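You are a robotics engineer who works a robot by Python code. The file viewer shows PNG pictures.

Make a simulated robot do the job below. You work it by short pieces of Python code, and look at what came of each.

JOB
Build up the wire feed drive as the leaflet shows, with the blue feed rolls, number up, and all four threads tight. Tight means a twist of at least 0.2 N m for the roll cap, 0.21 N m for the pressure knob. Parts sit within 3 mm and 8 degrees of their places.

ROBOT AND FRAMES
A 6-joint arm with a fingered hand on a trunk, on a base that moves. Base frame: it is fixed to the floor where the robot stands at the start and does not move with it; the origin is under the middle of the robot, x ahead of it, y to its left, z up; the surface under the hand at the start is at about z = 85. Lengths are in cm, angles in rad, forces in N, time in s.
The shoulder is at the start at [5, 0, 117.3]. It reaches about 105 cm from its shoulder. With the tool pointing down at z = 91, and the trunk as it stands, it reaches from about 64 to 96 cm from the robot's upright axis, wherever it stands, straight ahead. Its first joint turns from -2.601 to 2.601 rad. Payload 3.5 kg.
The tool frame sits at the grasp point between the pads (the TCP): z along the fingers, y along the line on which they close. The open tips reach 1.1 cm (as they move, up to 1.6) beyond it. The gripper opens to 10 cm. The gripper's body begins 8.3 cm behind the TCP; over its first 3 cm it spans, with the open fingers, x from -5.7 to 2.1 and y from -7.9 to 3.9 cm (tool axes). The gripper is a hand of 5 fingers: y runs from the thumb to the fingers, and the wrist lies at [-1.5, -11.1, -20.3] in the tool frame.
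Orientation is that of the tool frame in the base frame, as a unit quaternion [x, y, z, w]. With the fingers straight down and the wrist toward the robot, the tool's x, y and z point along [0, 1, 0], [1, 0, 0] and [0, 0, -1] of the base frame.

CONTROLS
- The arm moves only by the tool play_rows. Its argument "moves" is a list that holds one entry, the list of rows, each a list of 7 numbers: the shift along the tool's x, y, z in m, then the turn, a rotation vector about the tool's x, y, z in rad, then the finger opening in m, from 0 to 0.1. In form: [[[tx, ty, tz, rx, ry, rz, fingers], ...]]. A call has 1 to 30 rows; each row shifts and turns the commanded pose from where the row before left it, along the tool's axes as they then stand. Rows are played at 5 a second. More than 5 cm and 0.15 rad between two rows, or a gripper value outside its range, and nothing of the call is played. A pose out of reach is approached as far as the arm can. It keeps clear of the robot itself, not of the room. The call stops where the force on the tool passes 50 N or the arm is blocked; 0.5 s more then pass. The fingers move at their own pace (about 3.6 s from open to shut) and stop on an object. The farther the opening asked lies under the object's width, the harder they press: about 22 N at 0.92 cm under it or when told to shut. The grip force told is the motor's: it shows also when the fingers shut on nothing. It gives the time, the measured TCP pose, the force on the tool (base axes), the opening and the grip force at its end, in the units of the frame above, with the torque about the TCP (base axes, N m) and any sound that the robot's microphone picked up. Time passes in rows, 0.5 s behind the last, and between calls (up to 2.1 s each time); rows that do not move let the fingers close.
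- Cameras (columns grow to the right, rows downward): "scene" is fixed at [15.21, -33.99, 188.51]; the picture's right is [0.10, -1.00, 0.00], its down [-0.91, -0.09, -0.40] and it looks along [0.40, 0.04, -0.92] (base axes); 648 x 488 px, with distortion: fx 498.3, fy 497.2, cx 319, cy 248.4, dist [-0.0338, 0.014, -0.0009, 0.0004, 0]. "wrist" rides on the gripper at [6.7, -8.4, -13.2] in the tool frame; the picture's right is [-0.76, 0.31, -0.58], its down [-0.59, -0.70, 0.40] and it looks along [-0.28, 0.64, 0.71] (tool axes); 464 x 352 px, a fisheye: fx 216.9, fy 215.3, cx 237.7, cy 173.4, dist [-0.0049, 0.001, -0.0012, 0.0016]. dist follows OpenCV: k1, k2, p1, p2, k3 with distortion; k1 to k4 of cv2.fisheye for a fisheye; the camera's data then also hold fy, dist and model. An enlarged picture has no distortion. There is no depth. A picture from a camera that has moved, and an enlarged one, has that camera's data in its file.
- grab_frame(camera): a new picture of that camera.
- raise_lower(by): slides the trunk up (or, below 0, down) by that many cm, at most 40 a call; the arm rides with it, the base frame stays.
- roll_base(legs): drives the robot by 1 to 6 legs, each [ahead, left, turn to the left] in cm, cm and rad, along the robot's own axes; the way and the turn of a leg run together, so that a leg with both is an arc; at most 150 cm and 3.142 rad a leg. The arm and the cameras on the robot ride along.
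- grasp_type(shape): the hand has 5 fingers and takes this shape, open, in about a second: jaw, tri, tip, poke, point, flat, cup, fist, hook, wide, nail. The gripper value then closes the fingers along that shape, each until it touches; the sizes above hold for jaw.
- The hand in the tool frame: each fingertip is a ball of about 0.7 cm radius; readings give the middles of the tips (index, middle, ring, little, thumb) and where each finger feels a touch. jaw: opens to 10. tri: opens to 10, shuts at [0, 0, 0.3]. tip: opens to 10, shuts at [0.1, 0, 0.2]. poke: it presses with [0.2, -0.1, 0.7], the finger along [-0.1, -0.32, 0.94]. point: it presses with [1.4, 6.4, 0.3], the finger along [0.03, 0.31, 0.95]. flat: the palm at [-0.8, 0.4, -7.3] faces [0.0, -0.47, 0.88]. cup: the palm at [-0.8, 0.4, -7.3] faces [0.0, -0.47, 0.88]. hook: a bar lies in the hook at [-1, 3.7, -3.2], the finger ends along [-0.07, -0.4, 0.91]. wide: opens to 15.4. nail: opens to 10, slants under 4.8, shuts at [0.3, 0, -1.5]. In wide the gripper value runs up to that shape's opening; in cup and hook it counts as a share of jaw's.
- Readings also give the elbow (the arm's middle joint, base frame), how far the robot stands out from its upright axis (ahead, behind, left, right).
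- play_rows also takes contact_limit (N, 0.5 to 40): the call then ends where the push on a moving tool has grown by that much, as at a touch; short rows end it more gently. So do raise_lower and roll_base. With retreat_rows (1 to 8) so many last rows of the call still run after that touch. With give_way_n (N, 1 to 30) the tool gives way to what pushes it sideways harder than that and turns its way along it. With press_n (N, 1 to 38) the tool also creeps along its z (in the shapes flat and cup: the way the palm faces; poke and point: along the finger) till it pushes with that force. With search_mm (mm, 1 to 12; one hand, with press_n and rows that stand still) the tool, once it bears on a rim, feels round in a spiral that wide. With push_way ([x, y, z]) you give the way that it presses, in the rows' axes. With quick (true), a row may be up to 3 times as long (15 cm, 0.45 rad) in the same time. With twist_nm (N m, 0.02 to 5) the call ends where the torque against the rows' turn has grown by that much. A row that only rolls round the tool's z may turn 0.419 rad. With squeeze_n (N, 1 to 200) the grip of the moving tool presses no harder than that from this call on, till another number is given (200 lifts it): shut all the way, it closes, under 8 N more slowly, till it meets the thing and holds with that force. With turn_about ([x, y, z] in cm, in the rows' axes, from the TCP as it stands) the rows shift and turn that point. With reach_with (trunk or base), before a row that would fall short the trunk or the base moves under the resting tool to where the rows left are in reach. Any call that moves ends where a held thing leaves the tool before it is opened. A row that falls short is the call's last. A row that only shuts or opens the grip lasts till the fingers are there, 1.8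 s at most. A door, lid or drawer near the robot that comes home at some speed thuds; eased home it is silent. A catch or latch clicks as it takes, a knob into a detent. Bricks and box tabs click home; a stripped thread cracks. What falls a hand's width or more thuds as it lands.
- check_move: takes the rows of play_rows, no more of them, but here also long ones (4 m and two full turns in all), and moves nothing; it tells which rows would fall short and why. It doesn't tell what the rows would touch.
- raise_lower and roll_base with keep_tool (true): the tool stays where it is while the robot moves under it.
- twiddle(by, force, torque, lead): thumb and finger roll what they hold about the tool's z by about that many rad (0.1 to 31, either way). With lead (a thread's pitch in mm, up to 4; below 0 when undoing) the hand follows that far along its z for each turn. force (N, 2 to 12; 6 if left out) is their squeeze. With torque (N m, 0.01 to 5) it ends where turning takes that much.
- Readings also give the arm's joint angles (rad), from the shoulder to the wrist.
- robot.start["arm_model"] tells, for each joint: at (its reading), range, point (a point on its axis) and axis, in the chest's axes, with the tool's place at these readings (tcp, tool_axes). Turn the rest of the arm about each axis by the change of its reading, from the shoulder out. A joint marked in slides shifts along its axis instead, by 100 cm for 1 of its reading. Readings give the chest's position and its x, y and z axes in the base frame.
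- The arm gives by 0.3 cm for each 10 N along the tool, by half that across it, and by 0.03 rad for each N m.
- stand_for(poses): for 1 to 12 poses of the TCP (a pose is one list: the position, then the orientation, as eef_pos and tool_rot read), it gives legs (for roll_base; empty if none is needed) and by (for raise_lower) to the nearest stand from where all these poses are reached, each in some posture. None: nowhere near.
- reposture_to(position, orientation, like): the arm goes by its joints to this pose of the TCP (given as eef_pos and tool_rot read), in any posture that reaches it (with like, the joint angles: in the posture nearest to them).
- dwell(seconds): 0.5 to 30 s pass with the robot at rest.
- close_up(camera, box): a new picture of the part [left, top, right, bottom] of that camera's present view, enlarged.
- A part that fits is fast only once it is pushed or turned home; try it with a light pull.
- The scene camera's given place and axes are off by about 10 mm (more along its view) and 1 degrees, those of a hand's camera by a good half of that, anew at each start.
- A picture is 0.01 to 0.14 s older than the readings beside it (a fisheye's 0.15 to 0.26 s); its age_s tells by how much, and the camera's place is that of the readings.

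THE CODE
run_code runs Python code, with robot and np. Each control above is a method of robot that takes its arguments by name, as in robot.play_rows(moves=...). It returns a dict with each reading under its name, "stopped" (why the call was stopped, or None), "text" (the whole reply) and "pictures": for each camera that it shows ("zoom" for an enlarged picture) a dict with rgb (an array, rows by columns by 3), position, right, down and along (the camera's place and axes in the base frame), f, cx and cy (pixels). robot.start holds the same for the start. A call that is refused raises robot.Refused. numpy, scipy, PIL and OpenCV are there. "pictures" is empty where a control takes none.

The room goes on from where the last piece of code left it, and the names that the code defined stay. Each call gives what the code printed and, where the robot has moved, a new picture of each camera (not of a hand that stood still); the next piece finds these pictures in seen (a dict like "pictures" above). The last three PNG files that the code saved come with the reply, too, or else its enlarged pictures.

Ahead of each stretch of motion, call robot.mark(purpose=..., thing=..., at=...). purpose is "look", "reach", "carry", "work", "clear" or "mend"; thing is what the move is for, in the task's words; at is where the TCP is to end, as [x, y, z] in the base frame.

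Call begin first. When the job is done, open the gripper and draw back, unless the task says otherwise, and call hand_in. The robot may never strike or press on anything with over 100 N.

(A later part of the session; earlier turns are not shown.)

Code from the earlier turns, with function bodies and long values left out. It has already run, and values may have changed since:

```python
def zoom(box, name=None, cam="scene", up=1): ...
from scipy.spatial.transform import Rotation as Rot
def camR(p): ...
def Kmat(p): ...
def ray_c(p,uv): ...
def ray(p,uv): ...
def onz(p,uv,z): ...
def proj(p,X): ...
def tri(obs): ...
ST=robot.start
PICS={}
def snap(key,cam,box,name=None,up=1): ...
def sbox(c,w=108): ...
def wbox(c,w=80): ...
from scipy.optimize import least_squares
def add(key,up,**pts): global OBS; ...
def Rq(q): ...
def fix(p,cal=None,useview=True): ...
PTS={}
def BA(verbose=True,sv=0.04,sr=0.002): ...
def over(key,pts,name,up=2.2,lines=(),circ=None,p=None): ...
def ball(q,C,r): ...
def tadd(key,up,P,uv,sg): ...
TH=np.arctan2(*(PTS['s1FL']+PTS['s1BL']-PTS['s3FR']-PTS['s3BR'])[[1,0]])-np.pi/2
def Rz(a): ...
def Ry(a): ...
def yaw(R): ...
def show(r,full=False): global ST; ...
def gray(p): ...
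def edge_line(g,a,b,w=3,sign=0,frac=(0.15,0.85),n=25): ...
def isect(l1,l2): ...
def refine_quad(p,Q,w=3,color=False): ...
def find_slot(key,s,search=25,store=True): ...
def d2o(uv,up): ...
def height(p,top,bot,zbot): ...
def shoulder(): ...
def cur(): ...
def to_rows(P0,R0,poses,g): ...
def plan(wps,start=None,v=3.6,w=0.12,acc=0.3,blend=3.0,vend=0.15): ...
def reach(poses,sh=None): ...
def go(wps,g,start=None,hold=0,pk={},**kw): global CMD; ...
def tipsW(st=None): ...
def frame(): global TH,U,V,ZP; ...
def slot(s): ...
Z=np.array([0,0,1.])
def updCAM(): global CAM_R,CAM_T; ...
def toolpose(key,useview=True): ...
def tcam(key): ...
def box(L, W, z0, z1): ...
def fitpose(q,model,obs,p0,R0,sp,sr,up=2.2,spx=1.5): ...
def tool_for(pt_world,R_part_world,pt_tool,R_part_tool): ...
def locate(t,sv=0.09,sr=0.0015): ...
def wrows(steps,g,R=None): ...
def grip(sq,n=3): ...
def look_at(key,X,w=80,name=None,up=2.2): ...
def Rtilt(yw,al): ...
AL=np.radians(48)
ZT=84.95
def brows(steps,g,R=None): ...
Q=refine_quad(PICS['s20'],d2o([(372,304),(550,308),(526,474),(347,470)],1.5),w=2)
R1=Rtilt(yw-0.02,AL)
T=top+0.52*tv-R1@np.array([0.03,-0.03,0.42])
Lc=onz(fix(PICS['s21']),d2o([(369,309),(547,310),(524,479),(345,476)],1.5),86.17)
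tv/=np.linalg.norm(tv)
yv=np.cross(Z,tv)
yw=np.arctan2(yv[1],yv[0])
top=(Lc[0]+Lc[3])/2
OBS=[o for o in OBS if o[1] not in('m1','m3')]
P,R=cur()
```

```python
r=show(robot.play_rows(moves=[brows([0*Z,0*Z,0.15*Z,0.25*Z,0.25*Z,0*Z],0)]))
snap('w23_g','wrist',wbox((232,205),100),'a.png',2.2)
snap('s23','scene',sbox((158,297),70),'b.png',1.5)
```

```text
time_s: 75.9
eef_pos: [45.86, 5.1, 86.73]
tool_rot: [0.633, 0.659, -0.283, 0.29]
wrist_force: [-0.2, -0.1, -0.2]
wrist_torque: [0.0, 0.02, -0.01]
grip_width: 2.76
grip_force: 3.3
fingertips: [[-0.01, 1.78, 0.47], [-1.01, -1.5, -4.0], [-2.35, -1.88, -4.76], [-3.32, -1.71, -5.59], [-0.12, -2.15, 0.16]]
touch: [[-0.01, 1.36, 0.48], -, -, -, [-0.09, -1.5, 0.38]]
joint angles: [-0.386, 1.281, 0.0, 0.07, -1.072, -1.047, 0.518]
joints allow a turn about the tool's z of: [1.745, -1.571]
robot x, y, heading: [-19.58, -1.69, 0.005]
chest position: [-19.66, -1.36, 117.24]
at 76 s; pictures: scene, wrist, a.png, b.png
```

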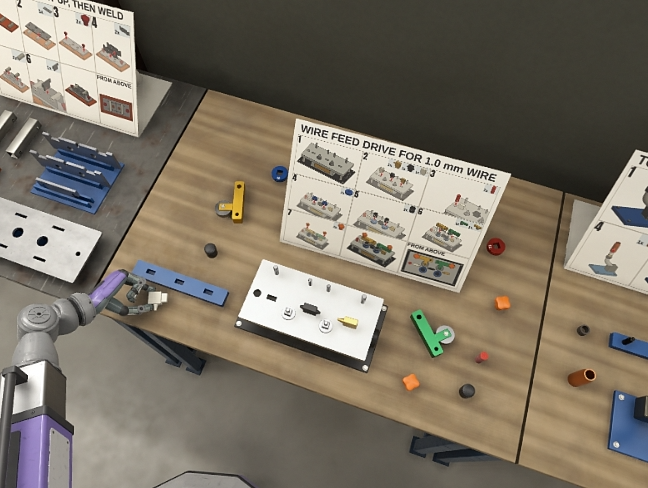

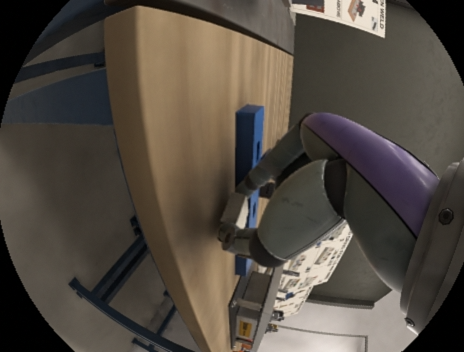

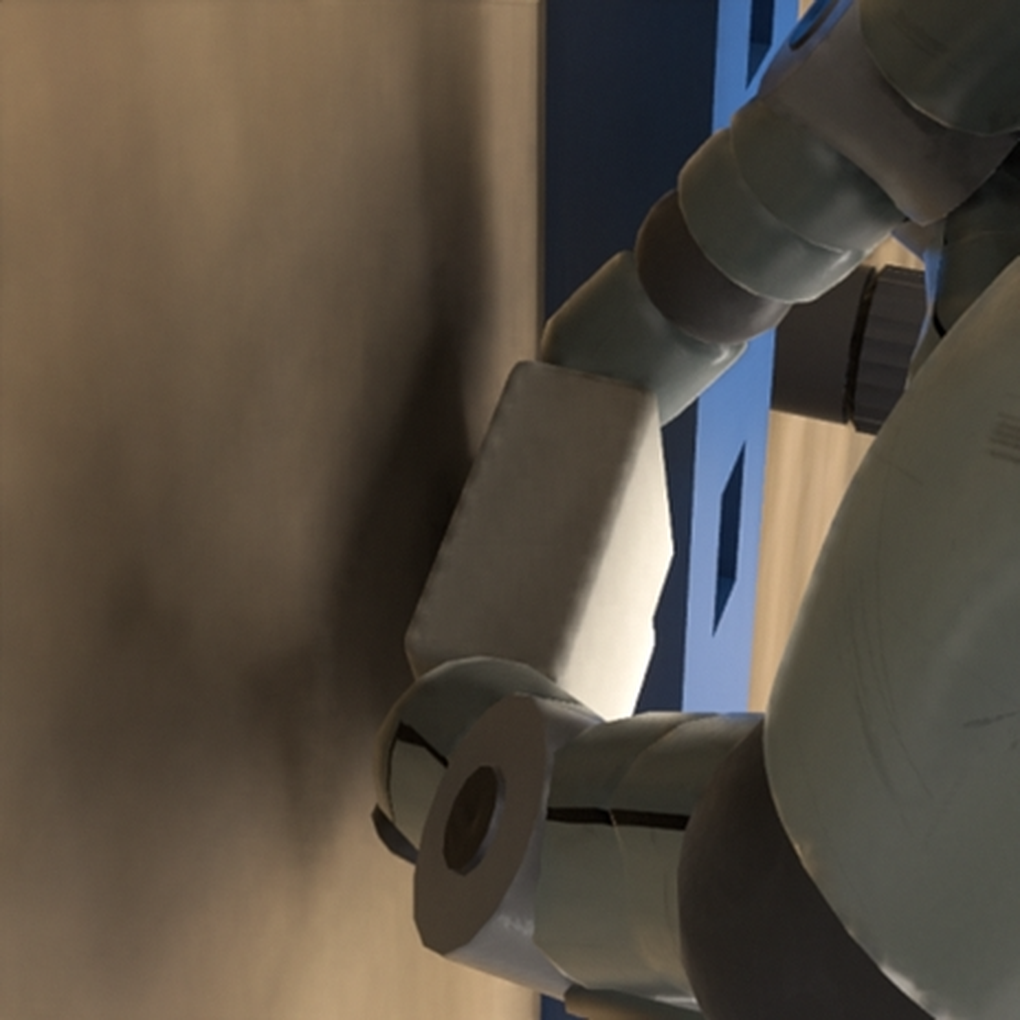

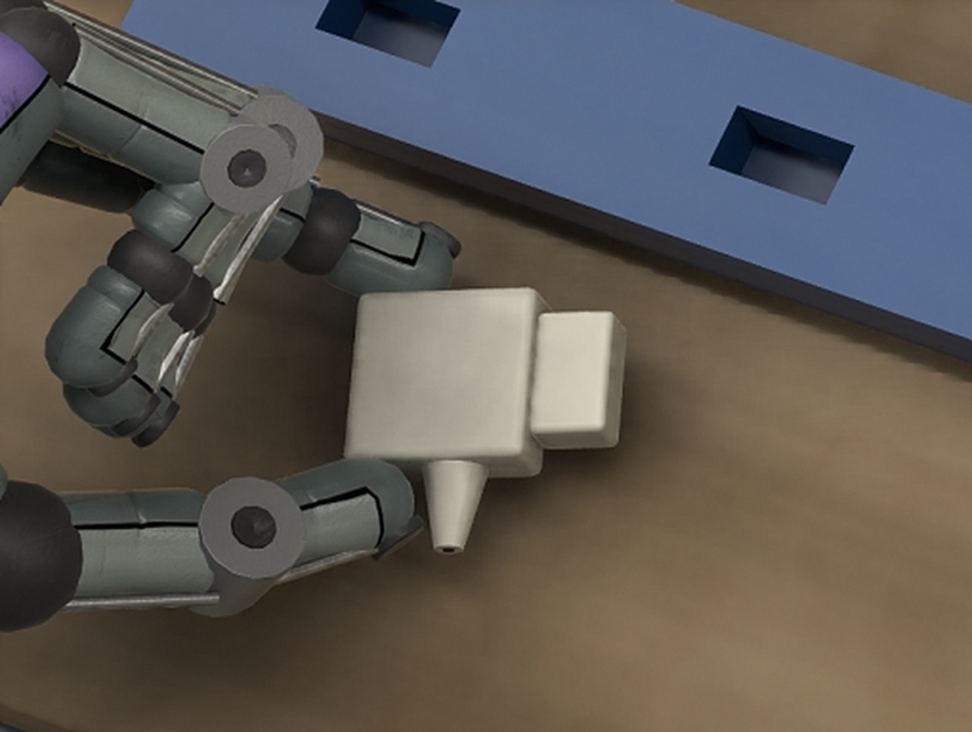

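```python
GL,GW,GH=2.76,1.22,2.72
gA,gB,gE=box(GL,GW,0,GH); tA,tB,tE=box(1.98,0.98,GH,GH+1.2)
GM=dict(BL=gA[0],BR=gA[1],FR=gA[2],FL=gA[3],bFL=gB[3],bBL=gB[0],bFR=gB[2],bBR=gB[1],tFL=tB[3],tFR=tB[2],tBL=tB[0],tBR=tB[1],nose=np.array([-GL/2-1.35,0,1.58]))
def fitpose2(views,model,p0,R0,sp,sr,spx=1.5):
    def f(x):
        R=Rot.from_rotvec(x[3:]).as_matrix()@R0; out=[]
        for q,up,obs in views:
            M=np.array([model[k] for k in obs]); uv=d2o(list(obs.values()),up)
            out.append(((proj(q,M@R.T+p0+x[:3])-uv)/spx).ravel())
        return np.r_[np.concatenate(out),x[:3]/sp,x[3:]/sr]
    s=least_squares(f,np.zeros(6)); print('fit px',(s.fun[:-6]*spx).round(1),'d',s.x)
    return p0+s.x[:3],Rot.from_rotvec(s.x[3:]).as_matrix()@R0
add('w23_g',2.2,r2BL=(746,439),r2FR=(713,637)); locate(ST['time_s'])
P,R=toolpose('w23_g')
pw,Rw=fitpose2([(fix(PICS['s23']),1.5,dict(BL=(359,293),bBL=(535,287),bBR=(520,457),BR=(344,461),tBL=(614,311),tBR=(603,433),nose=(448,550))),
   (fix(PICS['w23_g']),2.2,dict(BL=(655,389),FL=(516,358),FR=(403,640),bBL=(675,552)))],GM,top+0.1*Z,np.array([yv,Z,tv]).T,1,0.2)
pg=R.T@(pw-P); Rg=R.T@Rw; print(pg,Rot.from_matrix(Rg).as_rotvec())
yup=np.arctan2(Rw[1,0],Rw[0,0])-np.pi/2; print('yaw upright',np.degrees(yup))
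tabT=pg+Rg@[0,0,GH+1.2]
STAND=np.array([45.9,4.6,ZT])
P2,R2=tool_for(STAND+0.5*Z,Ry(yup),tabT,Rg); print(P2)
rv=Rot.from_matrix(R2@R.T).as_rotvec(); n=16
ss=(1-np.cos(np.linspace(0,np.pi,n+1)[1:]))/2*0.6+np.linspace(0,1,n+1)[1:]*0.4
allp=np.vstack([gA,gB,tB])@Rg.T+pg
ps=[]
h0=(allp@R.T)[:,2].min()+P[2]-ZT
for s in ss:
    Rs=Rot.from_rotvec(rv*s).as_matrix()@R; Ps=P+(P2-P)*s; Ps[2]=ZT+h0+(0.5-h0)*s-(allp@Rs.T)[:,2].min(); ps.append((Ps,Rs))
ps+=[ps[-1]]*2; rows=to_rows(P,R,ps,0); print(reach(ps),np.abs(rows).max(0))
txt=robot.check_move(moves=[rows])['text']; print(txt)
if txt.startswith('every'):
    robot.mark(purpose="mend",thing="fallen white wire guide",at=list(P2-0.5*Z))
    r=show(robot.play_rows(moves=[rows])); CMD=ps[-1]
    snap('w24_g','wrist',wbox((228,215),100),'a.png',2.2)
    snap('s24','scene',sbox((158,297),70),'b.png',1.5)
```

```text
view 75.9 [-0.026  0.028 -0.216  0.     0.    -0.   ] cost 2.6 2
fit px [ 2.  -0.8  0.5  0.5 -0.2 -0.7  0.1 -0.6 -1.2  0.6 -1.2 -0.4  0.5  1.3  1.  -0.9  1.1 -1.  -1.5  2.2 -0.5 -0.6] d [ 0.067 -0.128 -0.015  0.016 -0.015  0.041]
[ 0.437 -0.14   0.147] [-0.622 -0.505  1.489]
yaw upright -83.66665203574372
[46.081  4.195 89.182]
n=18 wrist dist 51.5..55.2 (48..81) bend 0.84..1.04 [0.002 0.    0.003 0.006 0.13  0.009 0.   ]
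every row is in reach
fingertips at the last pose, as now bent (base frame): [[47.9, 4.7, 88.7], [45.2, 0.8, 91.6], [45.1, -0.8, 91.3], [45.3, -2.1, 91.2], [44.0, 4.1, 89.0]]
time_s: 79.8
eef_pos: [46.01, 4.14, 89.11]
tool_rot: [0.626, 0.695, 0.208, -0.287]
wrist_force: [0.8, 0.1, -0.5]
mean force: [-0.16, 0.05, 0.14]
wrist_torque: [0.02, -0.01, 0.03]
grip_width: 2.76
grip_force: 2.7
fingertips: [[-0.01, 1.78, 0.47], [-1.01, -1.5, -4.0], [-2.35, -1.88, -4.76], [-3.32, -1.71, -5.59], [-0.12, -2.15, 0.16]]
touch: [[0.04, 1.41, 0.4], -, -, -, [-0.11, -1.4, 0.27]]
joint angles: [0.194, 1.33, 0.0, 0.072, 0.901, -1.042, -0.41]
joints allow a turn about the tool's z of: [2.269, -0.873]
robot x, y, heading: [-19.58, -1.69, 0.005]
chest position: [-19.63, -1.43, 117.37]
at 80 s; pictures: scene, wrist, a.png, b.png
```

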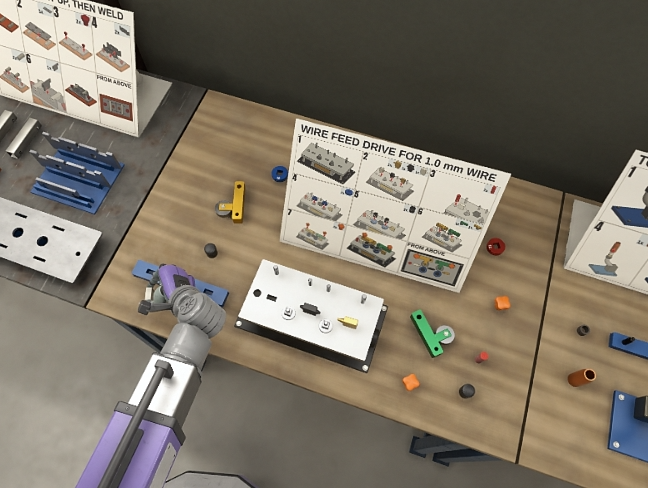

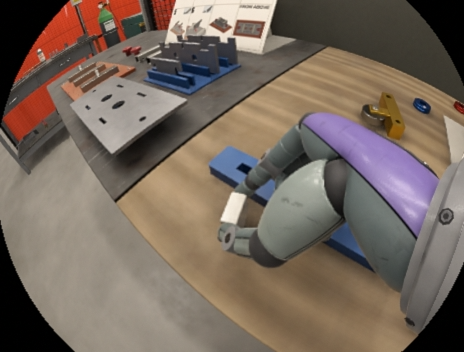

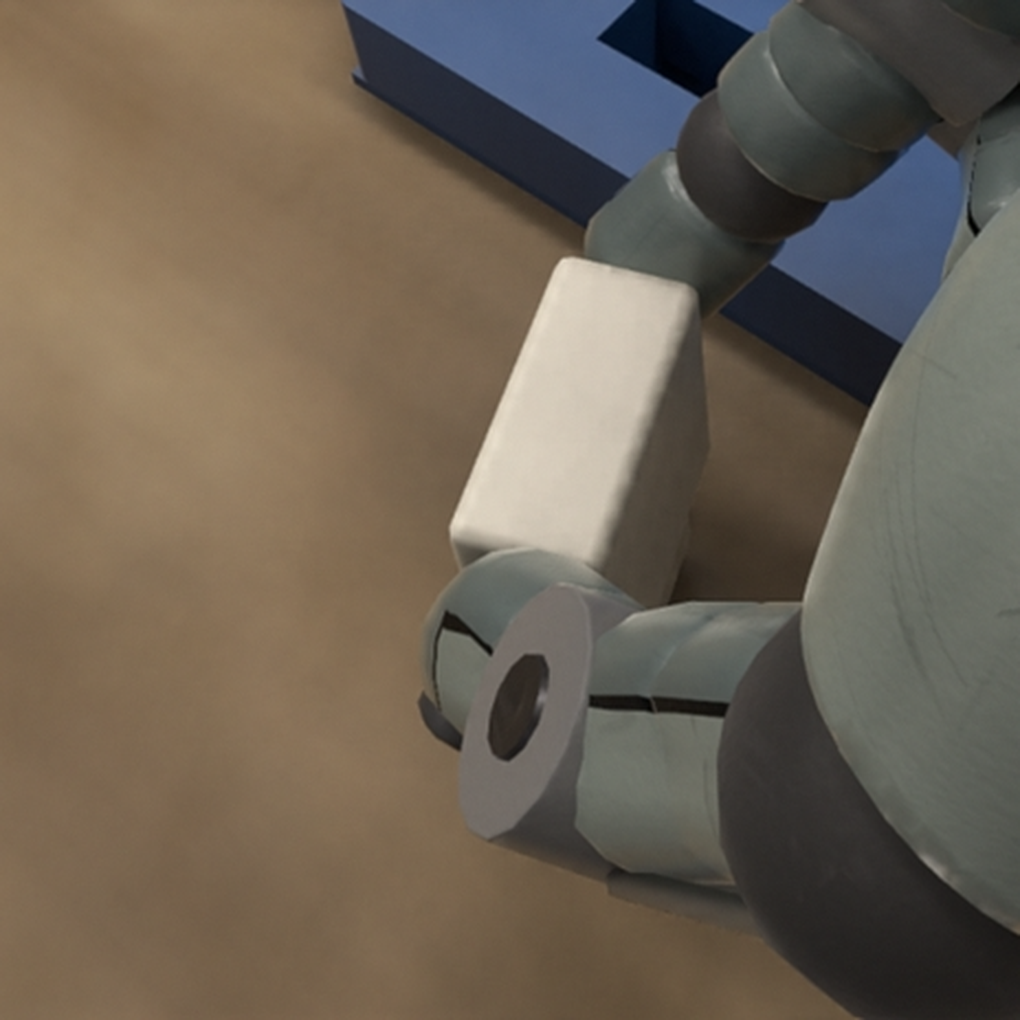

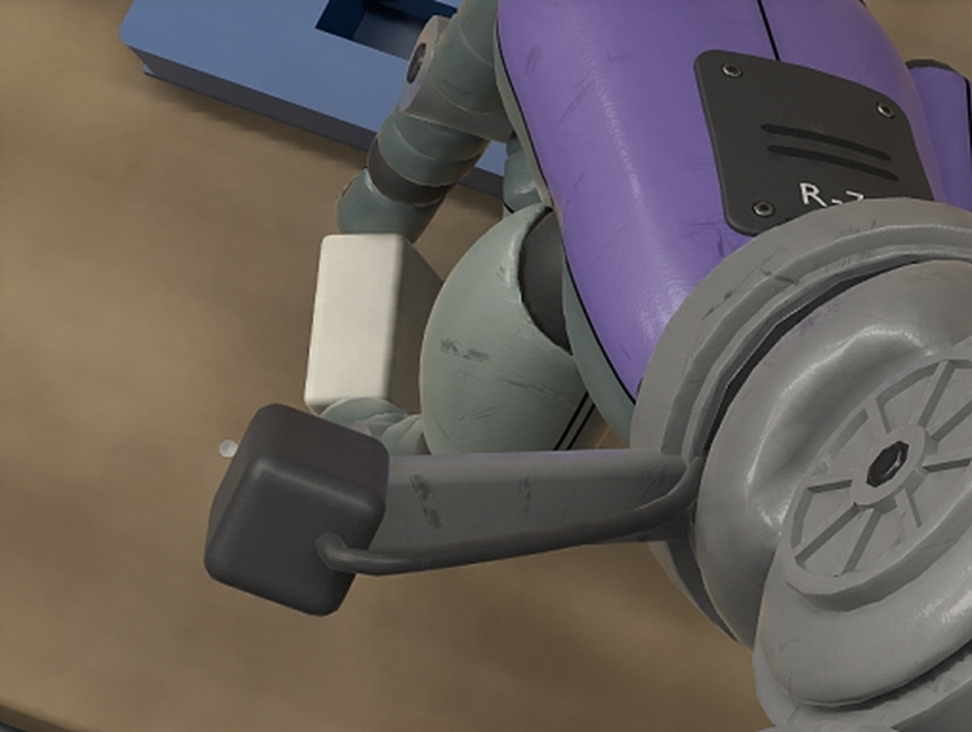

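```python
P,R=toolpose('w24_g')
pw,Rw=fitpose2([(fix(PICS['w24_g']),2.2,dict(BL=(699,288),FL=(561,254),FR=(445,535),bBL=(711,446)))],GM,P+R@pg,R@Rg,0.1,0.1)
dv=Rot.from_matrix(Rw@Ry(yup).T).as_rotvec(); print('lean',dv,'tab z',(pw+Rw@[0,0,GH+1.2]))
if np.abs(dv[:2]).max()<0.05:
    r=show(robot.play_rows(moves=[brows([-0.15*Z,-0.12*Z,-0.08*Z,-0.06*Z,-0.05*Z,0*Z,0*Z],0)],contact_limit=1.5))
    snap('w25_g','wrist',wbox((228,215),100),'a.png',2.2)
    snap('s25','scene',sbox((158,297),70),'b.png',1.5)
```

```text
fit px [-0.4 -0.6  0.8  0.2 -0.2  0.3 -0.2  0.1] d [-0.004 -0.005 -0.01   0.012  0.005 -0.006]
lean [ 0.013  0.005 -0.006] tab z [45.799  4.789 85.348]
time_s: 81.1
eef_pos: [46.08, 4.23, 88.78]
tool_rot: [0.626, 0.695, 0.208, -0.287]
wrist_force: [0.7, -0.6, 2.9]
wrist_torque: [-0.02, 0.02, 0.0]
grip_width: 2.29
grip_force: 2.7
fingertips: [[0.08, 1.82, 0.38], [-1.01, -1.5, -4.0], [-2.35, -1.88, -4.76], [-3.32, -1.71, -5.59], [-0.12, -2.15, 0.16]]
touch: [[-0.07, 1.27, 0.41], -, -, -, [-0.21, -1.72, 0.48]]
joint angles: [0.192, 1.326, 0.0, 0.072, 0.902, -1.037, -0.412]
joints allow a turn about the tool's z of: [2.269, -0.873]
robot x, y, heading: [-19.58, -1.69, 0.005]
chest position: [-19.64, -1.43, 117.37]
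stopped in row 4: the force on the tool changed by as much as was asked; the commanded pose now lies on the row's line, as far along as the tool got
at 81 s; pictures: scene, wrist, a.png, b.png
```

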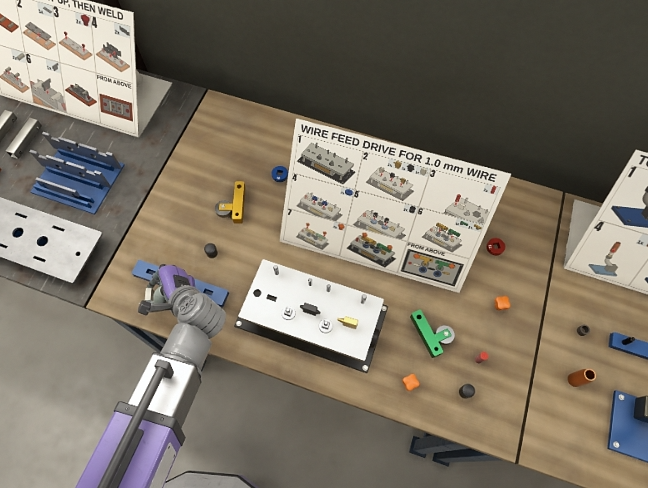

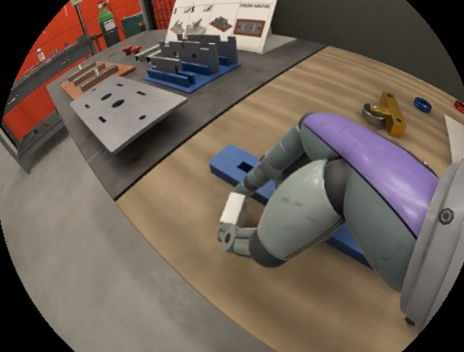

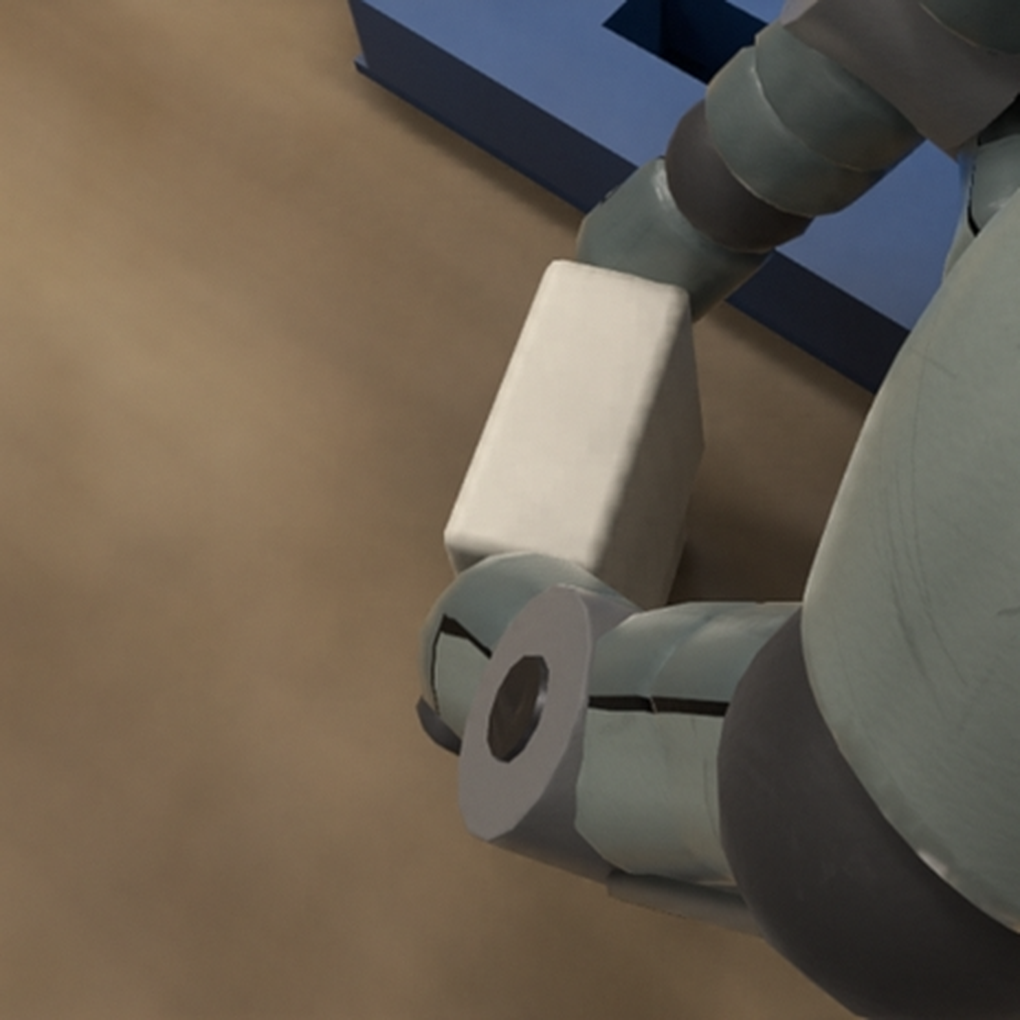

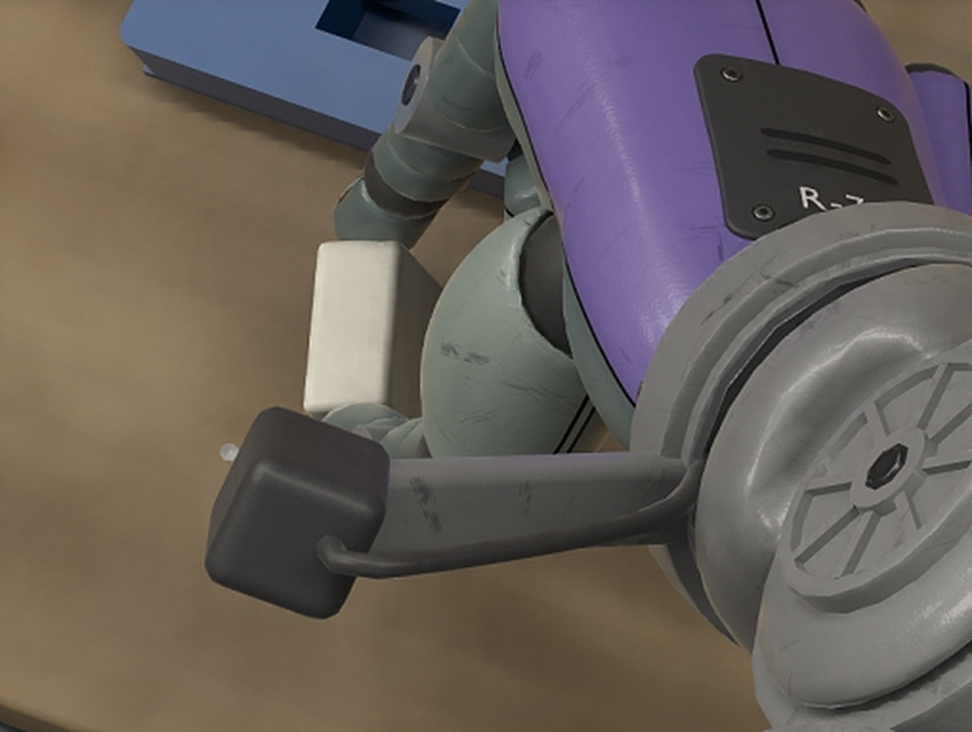

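```python
rows=brows([0.05*Z,0*Z],4.2)
r=show(robot.play_rows(moves=[rows]))
snap('w26_g','wrist',wbox((228,215),100),'a.png',2.2)
snap('s26','scene',sbox((158,297),70),'b.png',1.5)
```

```text
time_s: 82.9
eef_pos: [46.09, 4.24, 88.73]
tool_rot: [0.626, 0.695, 0.208, -0.287]
wrist_force: [0.3, 0.4, -0.2]
wrist_torque: [-0.03, 0.0, 0.0]
grip_width: 4.01
grip_force: 0.1
fingertips: [[-0.04, 2.84, 0.34], [-0.88, -1.15, -3.3], [-2.35, -1.7, -4.08], [-3.19, -1.62, -4.88], [0.1, -2.87, 0.22]]
joint angles: [0.192, 1.325, 0.0, 0.072, 0.902, -1.037, -0.414]
joints allow a turn about the tool's z of: [2.269, -0.873]
robot x, y, heading: [-19.58, -1.69, 0.005]
chest position: [-19.63, -1.43, 117.37]
at 83 s; pictures: scene, wrist, a.png, b.png
```

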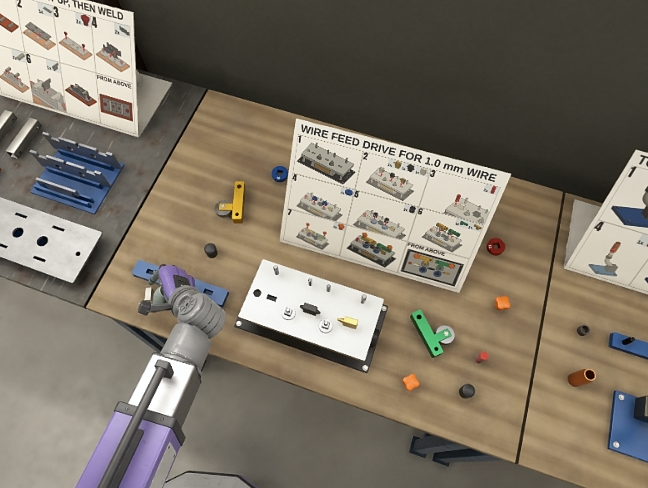

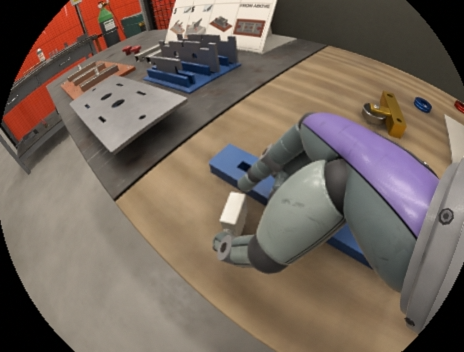

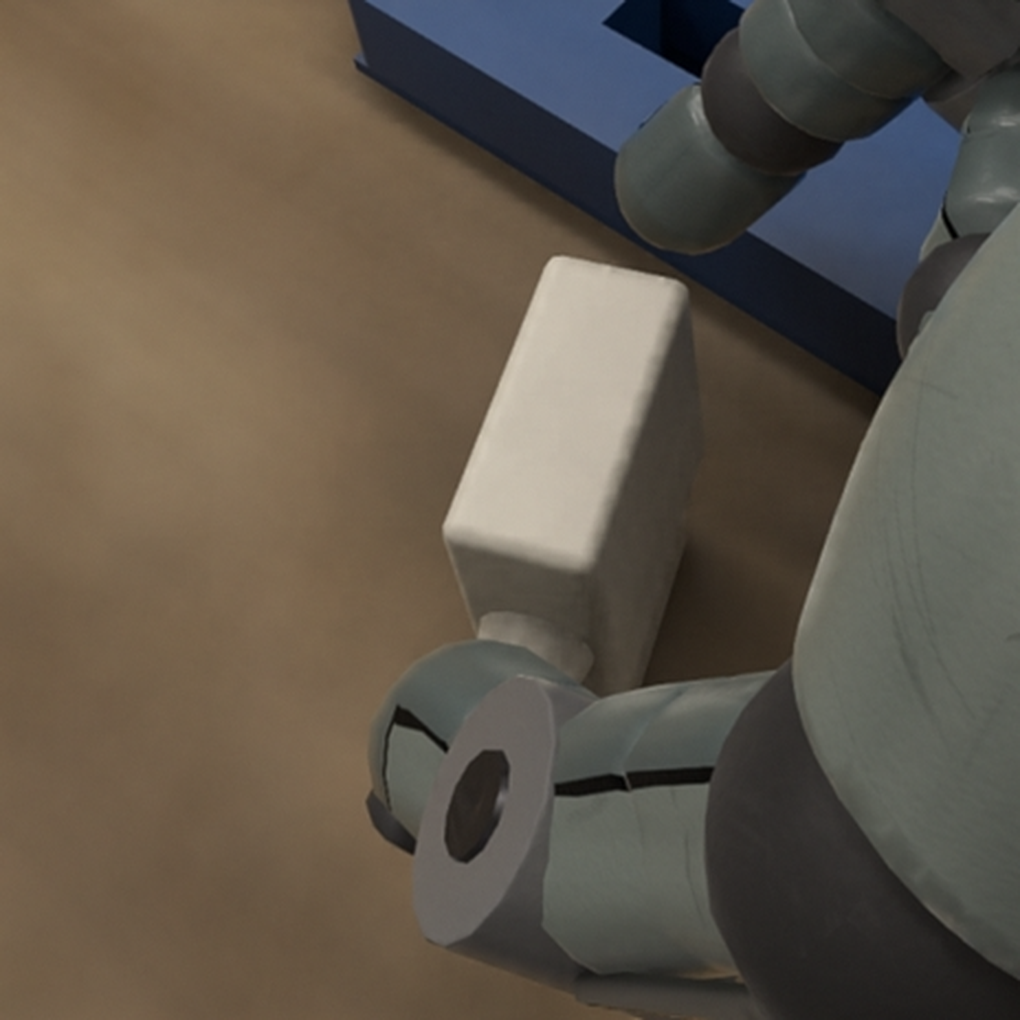

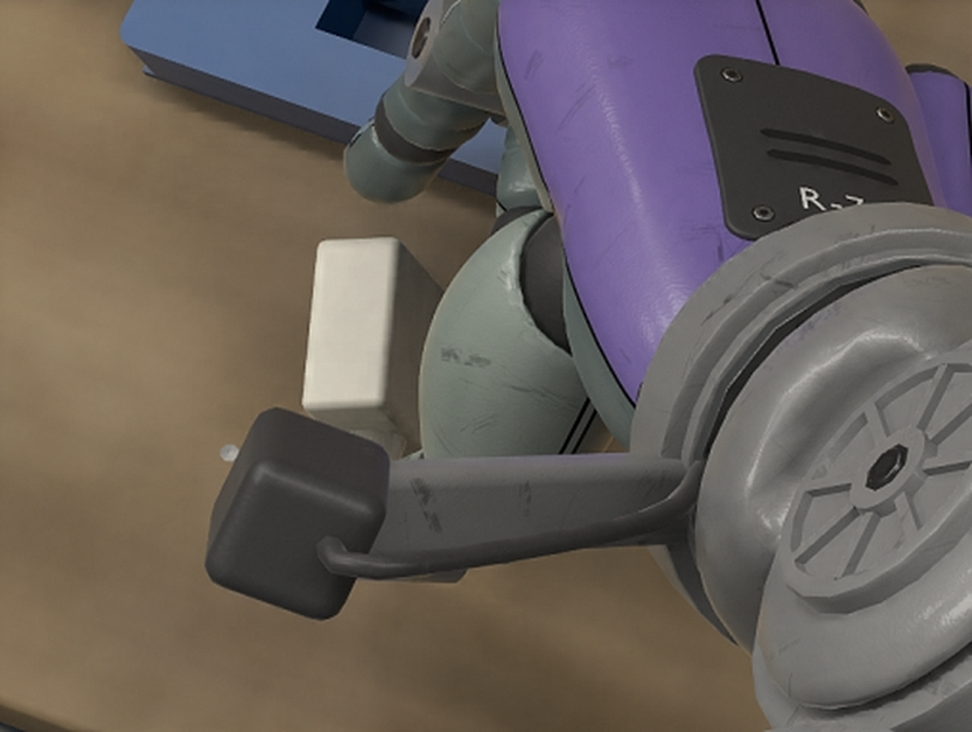

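```python
pw,Rw=fitpose2([(fix(PICS['s26']),1.5,dict(FL=(317,239),BL=(400,236),BR=(384,407),FR=(301,408))),(fix(PICS['w26_g']),2.2,dict(FL=(549,253),BL=(689,280),BR=(592,573),FR=(440,531)))],GM,np.array([45.8,4.8,ZT+3.92]),Ry(yup),[1,1,0.02],[0.001,0.001,0.2])
yup=yaw(Rw); print(pw,np.degrees(yup),onz(fix(PICS['s26']),d2o([(317,239),(400,236),(384,407),(301,408)],1.5),pw[2]).mean(0))
st=toolpose('w26_g'); st=((st[0]+cur()[0])/2,st[1])
R2=Ry(yup); T=pw-0.7*Z-0.03*R2[:,1]
from scipy.spatial.transform import Slerp
sl=Slerp([0,1],Rot.from_matrix([st[1],R2]))
n=24; ps=[]
sm=lambda x:(lambda t:t*t*(3-2*t))(np.clip(x,0,1))
for i in range(1,n+1):
    s=sm((i-2.5)/19)*0.5+np.clip((i-3)/18,0,1)*0.5
    P=st[0]+(T-st[0])*s; P[2]=st[0][2]+(91.0-st[0][2])*sm(i/5)+(T[2]-91.0)*sm((i-17.5)/6.5)
    ps.append((P,sl(s).as_matrix()))
ps+=[ps[-1]]*2
rows=to_rows(*st,ps,[4.2]*12+[3.0]*14); print(reach(ps),np.linalg.norm(np.array(rows)[:,3:6],axis=1).max())
txt=robot.check_move(moves=[rows])['text']; print(txt)
if txt.startswith('every'):
    robot.mark(purpose="reach",thing="white wire guide",at=list(T))
    r=show(robot.play_rows(moves=[rows])); CMD=ps[-1]
    snap('w27_g','wrist',wbox((228,203),80)); over('w27_g',[],'a.png',lines=[pw+E@Rw.T for E in gE])
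    snap('s27','scene',sbox((158,297),70),'b.png',1.5)
```

```text
fit px [-1.9 -0.8 -4.5 -1.1 -4.3 -2.  -2.3 -0.3  3.6  0.4  1.9  1.1  1.1  1.   2.7  3.2] d [ 0.132 -0.026 -0.002  0.     0.     0.017]
[45.932  4.774 88.868] -82.70247449654896 [45.912  4.693 88.868]
n=26 wrist dist 49.8..60.7 (48..81) bend 0.82..1.56 0.11247682529484829
every row is in reach
fingertips at the last pose, as now bent (base frame): [[46.3, 1.8, 87.9], [44.9, 5.8, 91.6], [43.3, 6.1, 92.4], [42.4, 5.9, 93.2], [45.5, 7.6, 88.0]]
time_s: 88.2
eef_pos: [45.97, 4.69, 88.28]
tool_rot: [0.998, 0.063, -0.002, 0.003]
wrist_force: [-0.1, -0.4, 0.5]
mean force: [-0.13, -0.29, 0.4]
wrist_torque: [0.01, 0.03, 0.02]
grip_width: 2.97
grip_force: 0.1
fingertips: [[0.02, 2.17, 0.41], [-0.87, -1.07, -3.26], [-2.35, -1.7, -4.08], [-3.43, -1.54, -4.88], [-0.04, -2.24, 0.33]]
joint angles: [-0.283, 1.428, 0.0, 0.127, -0.641, -1.553, 1.78]
joints allow a turn about the tool's z of: [0.873, -4.014]
robot x, y, heading: [-19.58, -1.69, 0.005]
chest position: [-19.45, -1.34, 117.3]
at 88 s; pictures: scene, wrist, a.png, b.png
```

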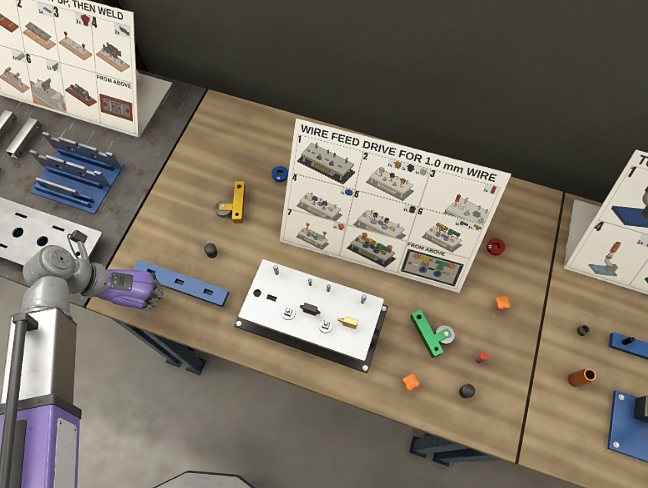

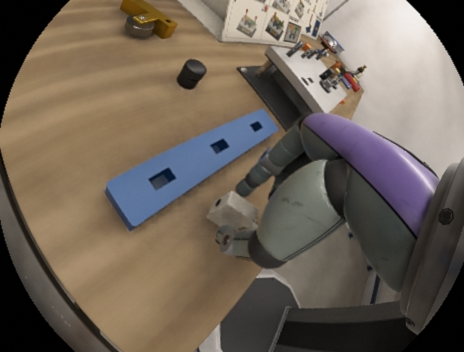

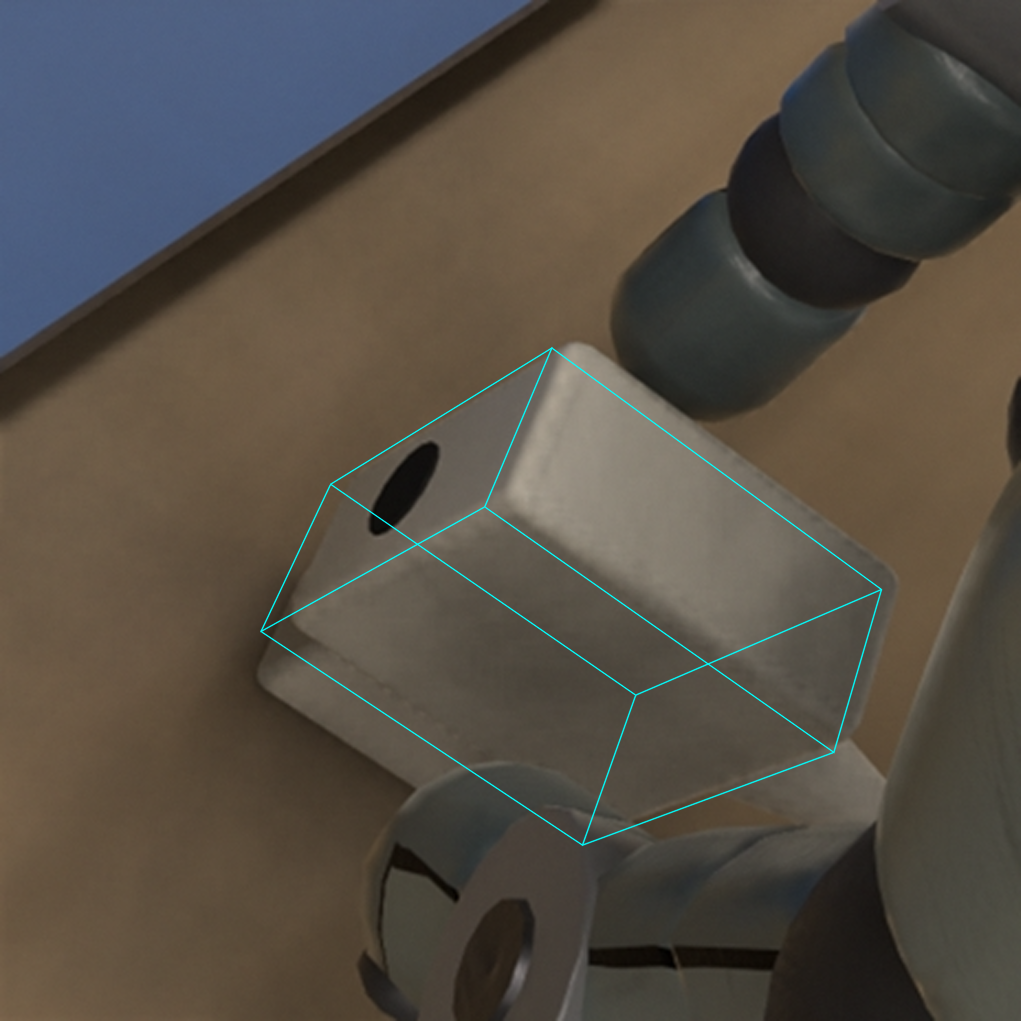

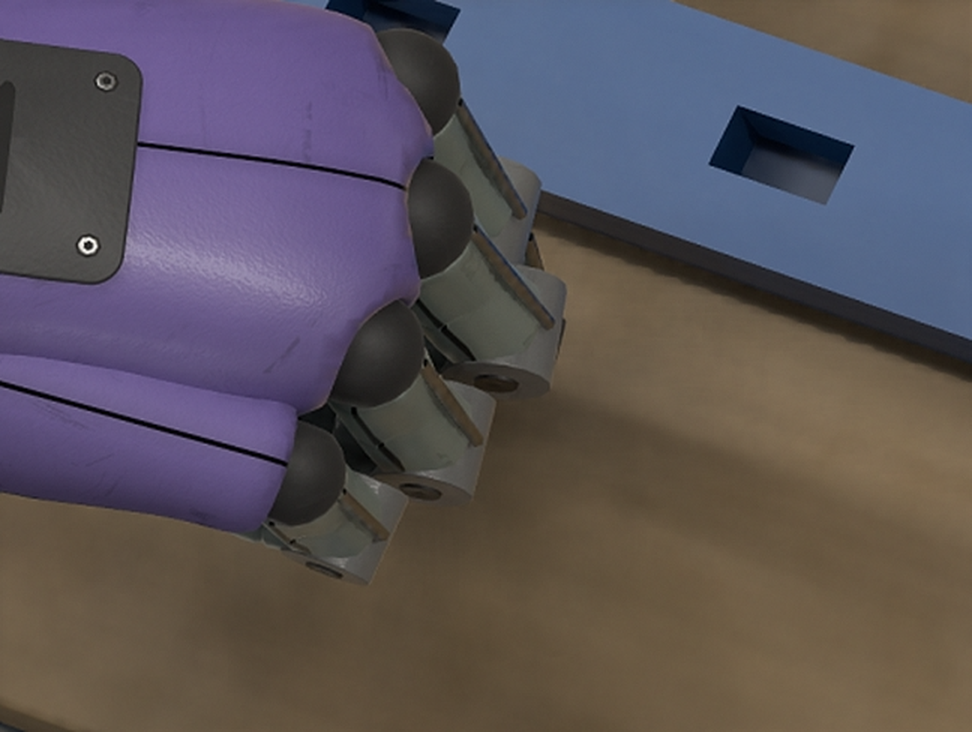

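```python
snap('w27_r','wrist',wbox((225,125),100),'c.png',2.2); snap('w27_p','wrist',wbox((320,70),80))
r=grip(6.5)
if r.get('touch') and r['grip_width']>0.6:
    S1=slot('s1'); P,R=CMD
    robot.mark(purpose="carry",thing="white wire guide",at=[S1[0],S1[1],93.4])
    r=go([(np.r_[P[:2],95.0],R),(np.r_[S1[:2]+12*V[:2],97.3],Ry(TH*.5+yup*.5)),(np.r_[S1[:2]+0.5*V[:2],97.0],Ry(TH)),(np.r_[S1[:2],95.4],Ry(TH))],0.0,start=CMD,pk=dict(blend=[4.5,4,1.2],acc=0.15,v=3.0,w=0.11,vend=0.1),hold=2)
    snap('w28_g','wrist',wbox((228,203),80),'a.png',2.2)
    snap('w28_w','wrist',wbox((260,220),170),'b.png',2.2)
```

```text
time_s: 90.4
eef_pos: [45.96, 4.68, 88.28]
tool_rot: [0.998, 0.064, -0.001, 0.002]
wrist_force: [-0.6, 0.3, -0.1]
mean force: [-0.02, 0.14, 0.14]
wrist_torque: [0.01, 0.01, -0.01]
grip_width: 1.69
grip_force: 6.1
fingertips: [[0.18, 1.51, 0.3], [-0.77, -1.57, -4.42], [-2.31, -2.04, -5.24], [-3.23, -1.81, -6.07], [-0.05, -0.89, 0.2]]
touch: [[0.06, 1.0, 0.32], -, -, -, [0.0, -0.34, 0.37]]
joint angles: [-0.283, 1.428, 0.0, 0.127, -0.641, -1.553, 1.78]
joints allow a turn about the tool's z of: [0.873, -4.014]
robot x, y, heading: [-19.58, -1.69, 0.005]
chest position: [-19.45, -1.34, 117.3]
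n=22 wrist dist 52.8..60.5 (48..81) bend 0.90..1.60
time_s: 95.6
eef_pos: [46.34, -22.03, 95.49]
tool_rot: [0.792, 0.611, -0.002, 0.001]
wrist_force: [-0.3, -0.2, -0.6]
mean force: [-0.13, -0.09, -0.33]
wrist_torque: [-0.04, 0.0, 0.01]
grip_width: 1.69
grip_force: 6.5
fingertips: [[0.18, 1.51, 0.3], [-0.82, -1.64, -4.79], [-2.37, -2.05, -5.43], [-3.13, -1.65, -6.22], [-0.05, -0.89, 0.2]]
touch: [[0.12, 0.97, 0.42], -, -, -, [0.02, -0.29, 0.14]]
joint angles: [0.368, 1.546, 0.0, 0.054, 0.077, -0.906, -0.136]
joints allow a turn about the tool's z of: [2.269, -2.094]
robot x, y, heading: [-19.58, -1.69, 0.005]
chest position: [-19.6, -1.51, 117.26]
err [-0.038 -0.119  0.09 ] [-0.004  0.002  0.003]
at 96 s; pictures: scene, wrist, c.png, a.png, b.png
```

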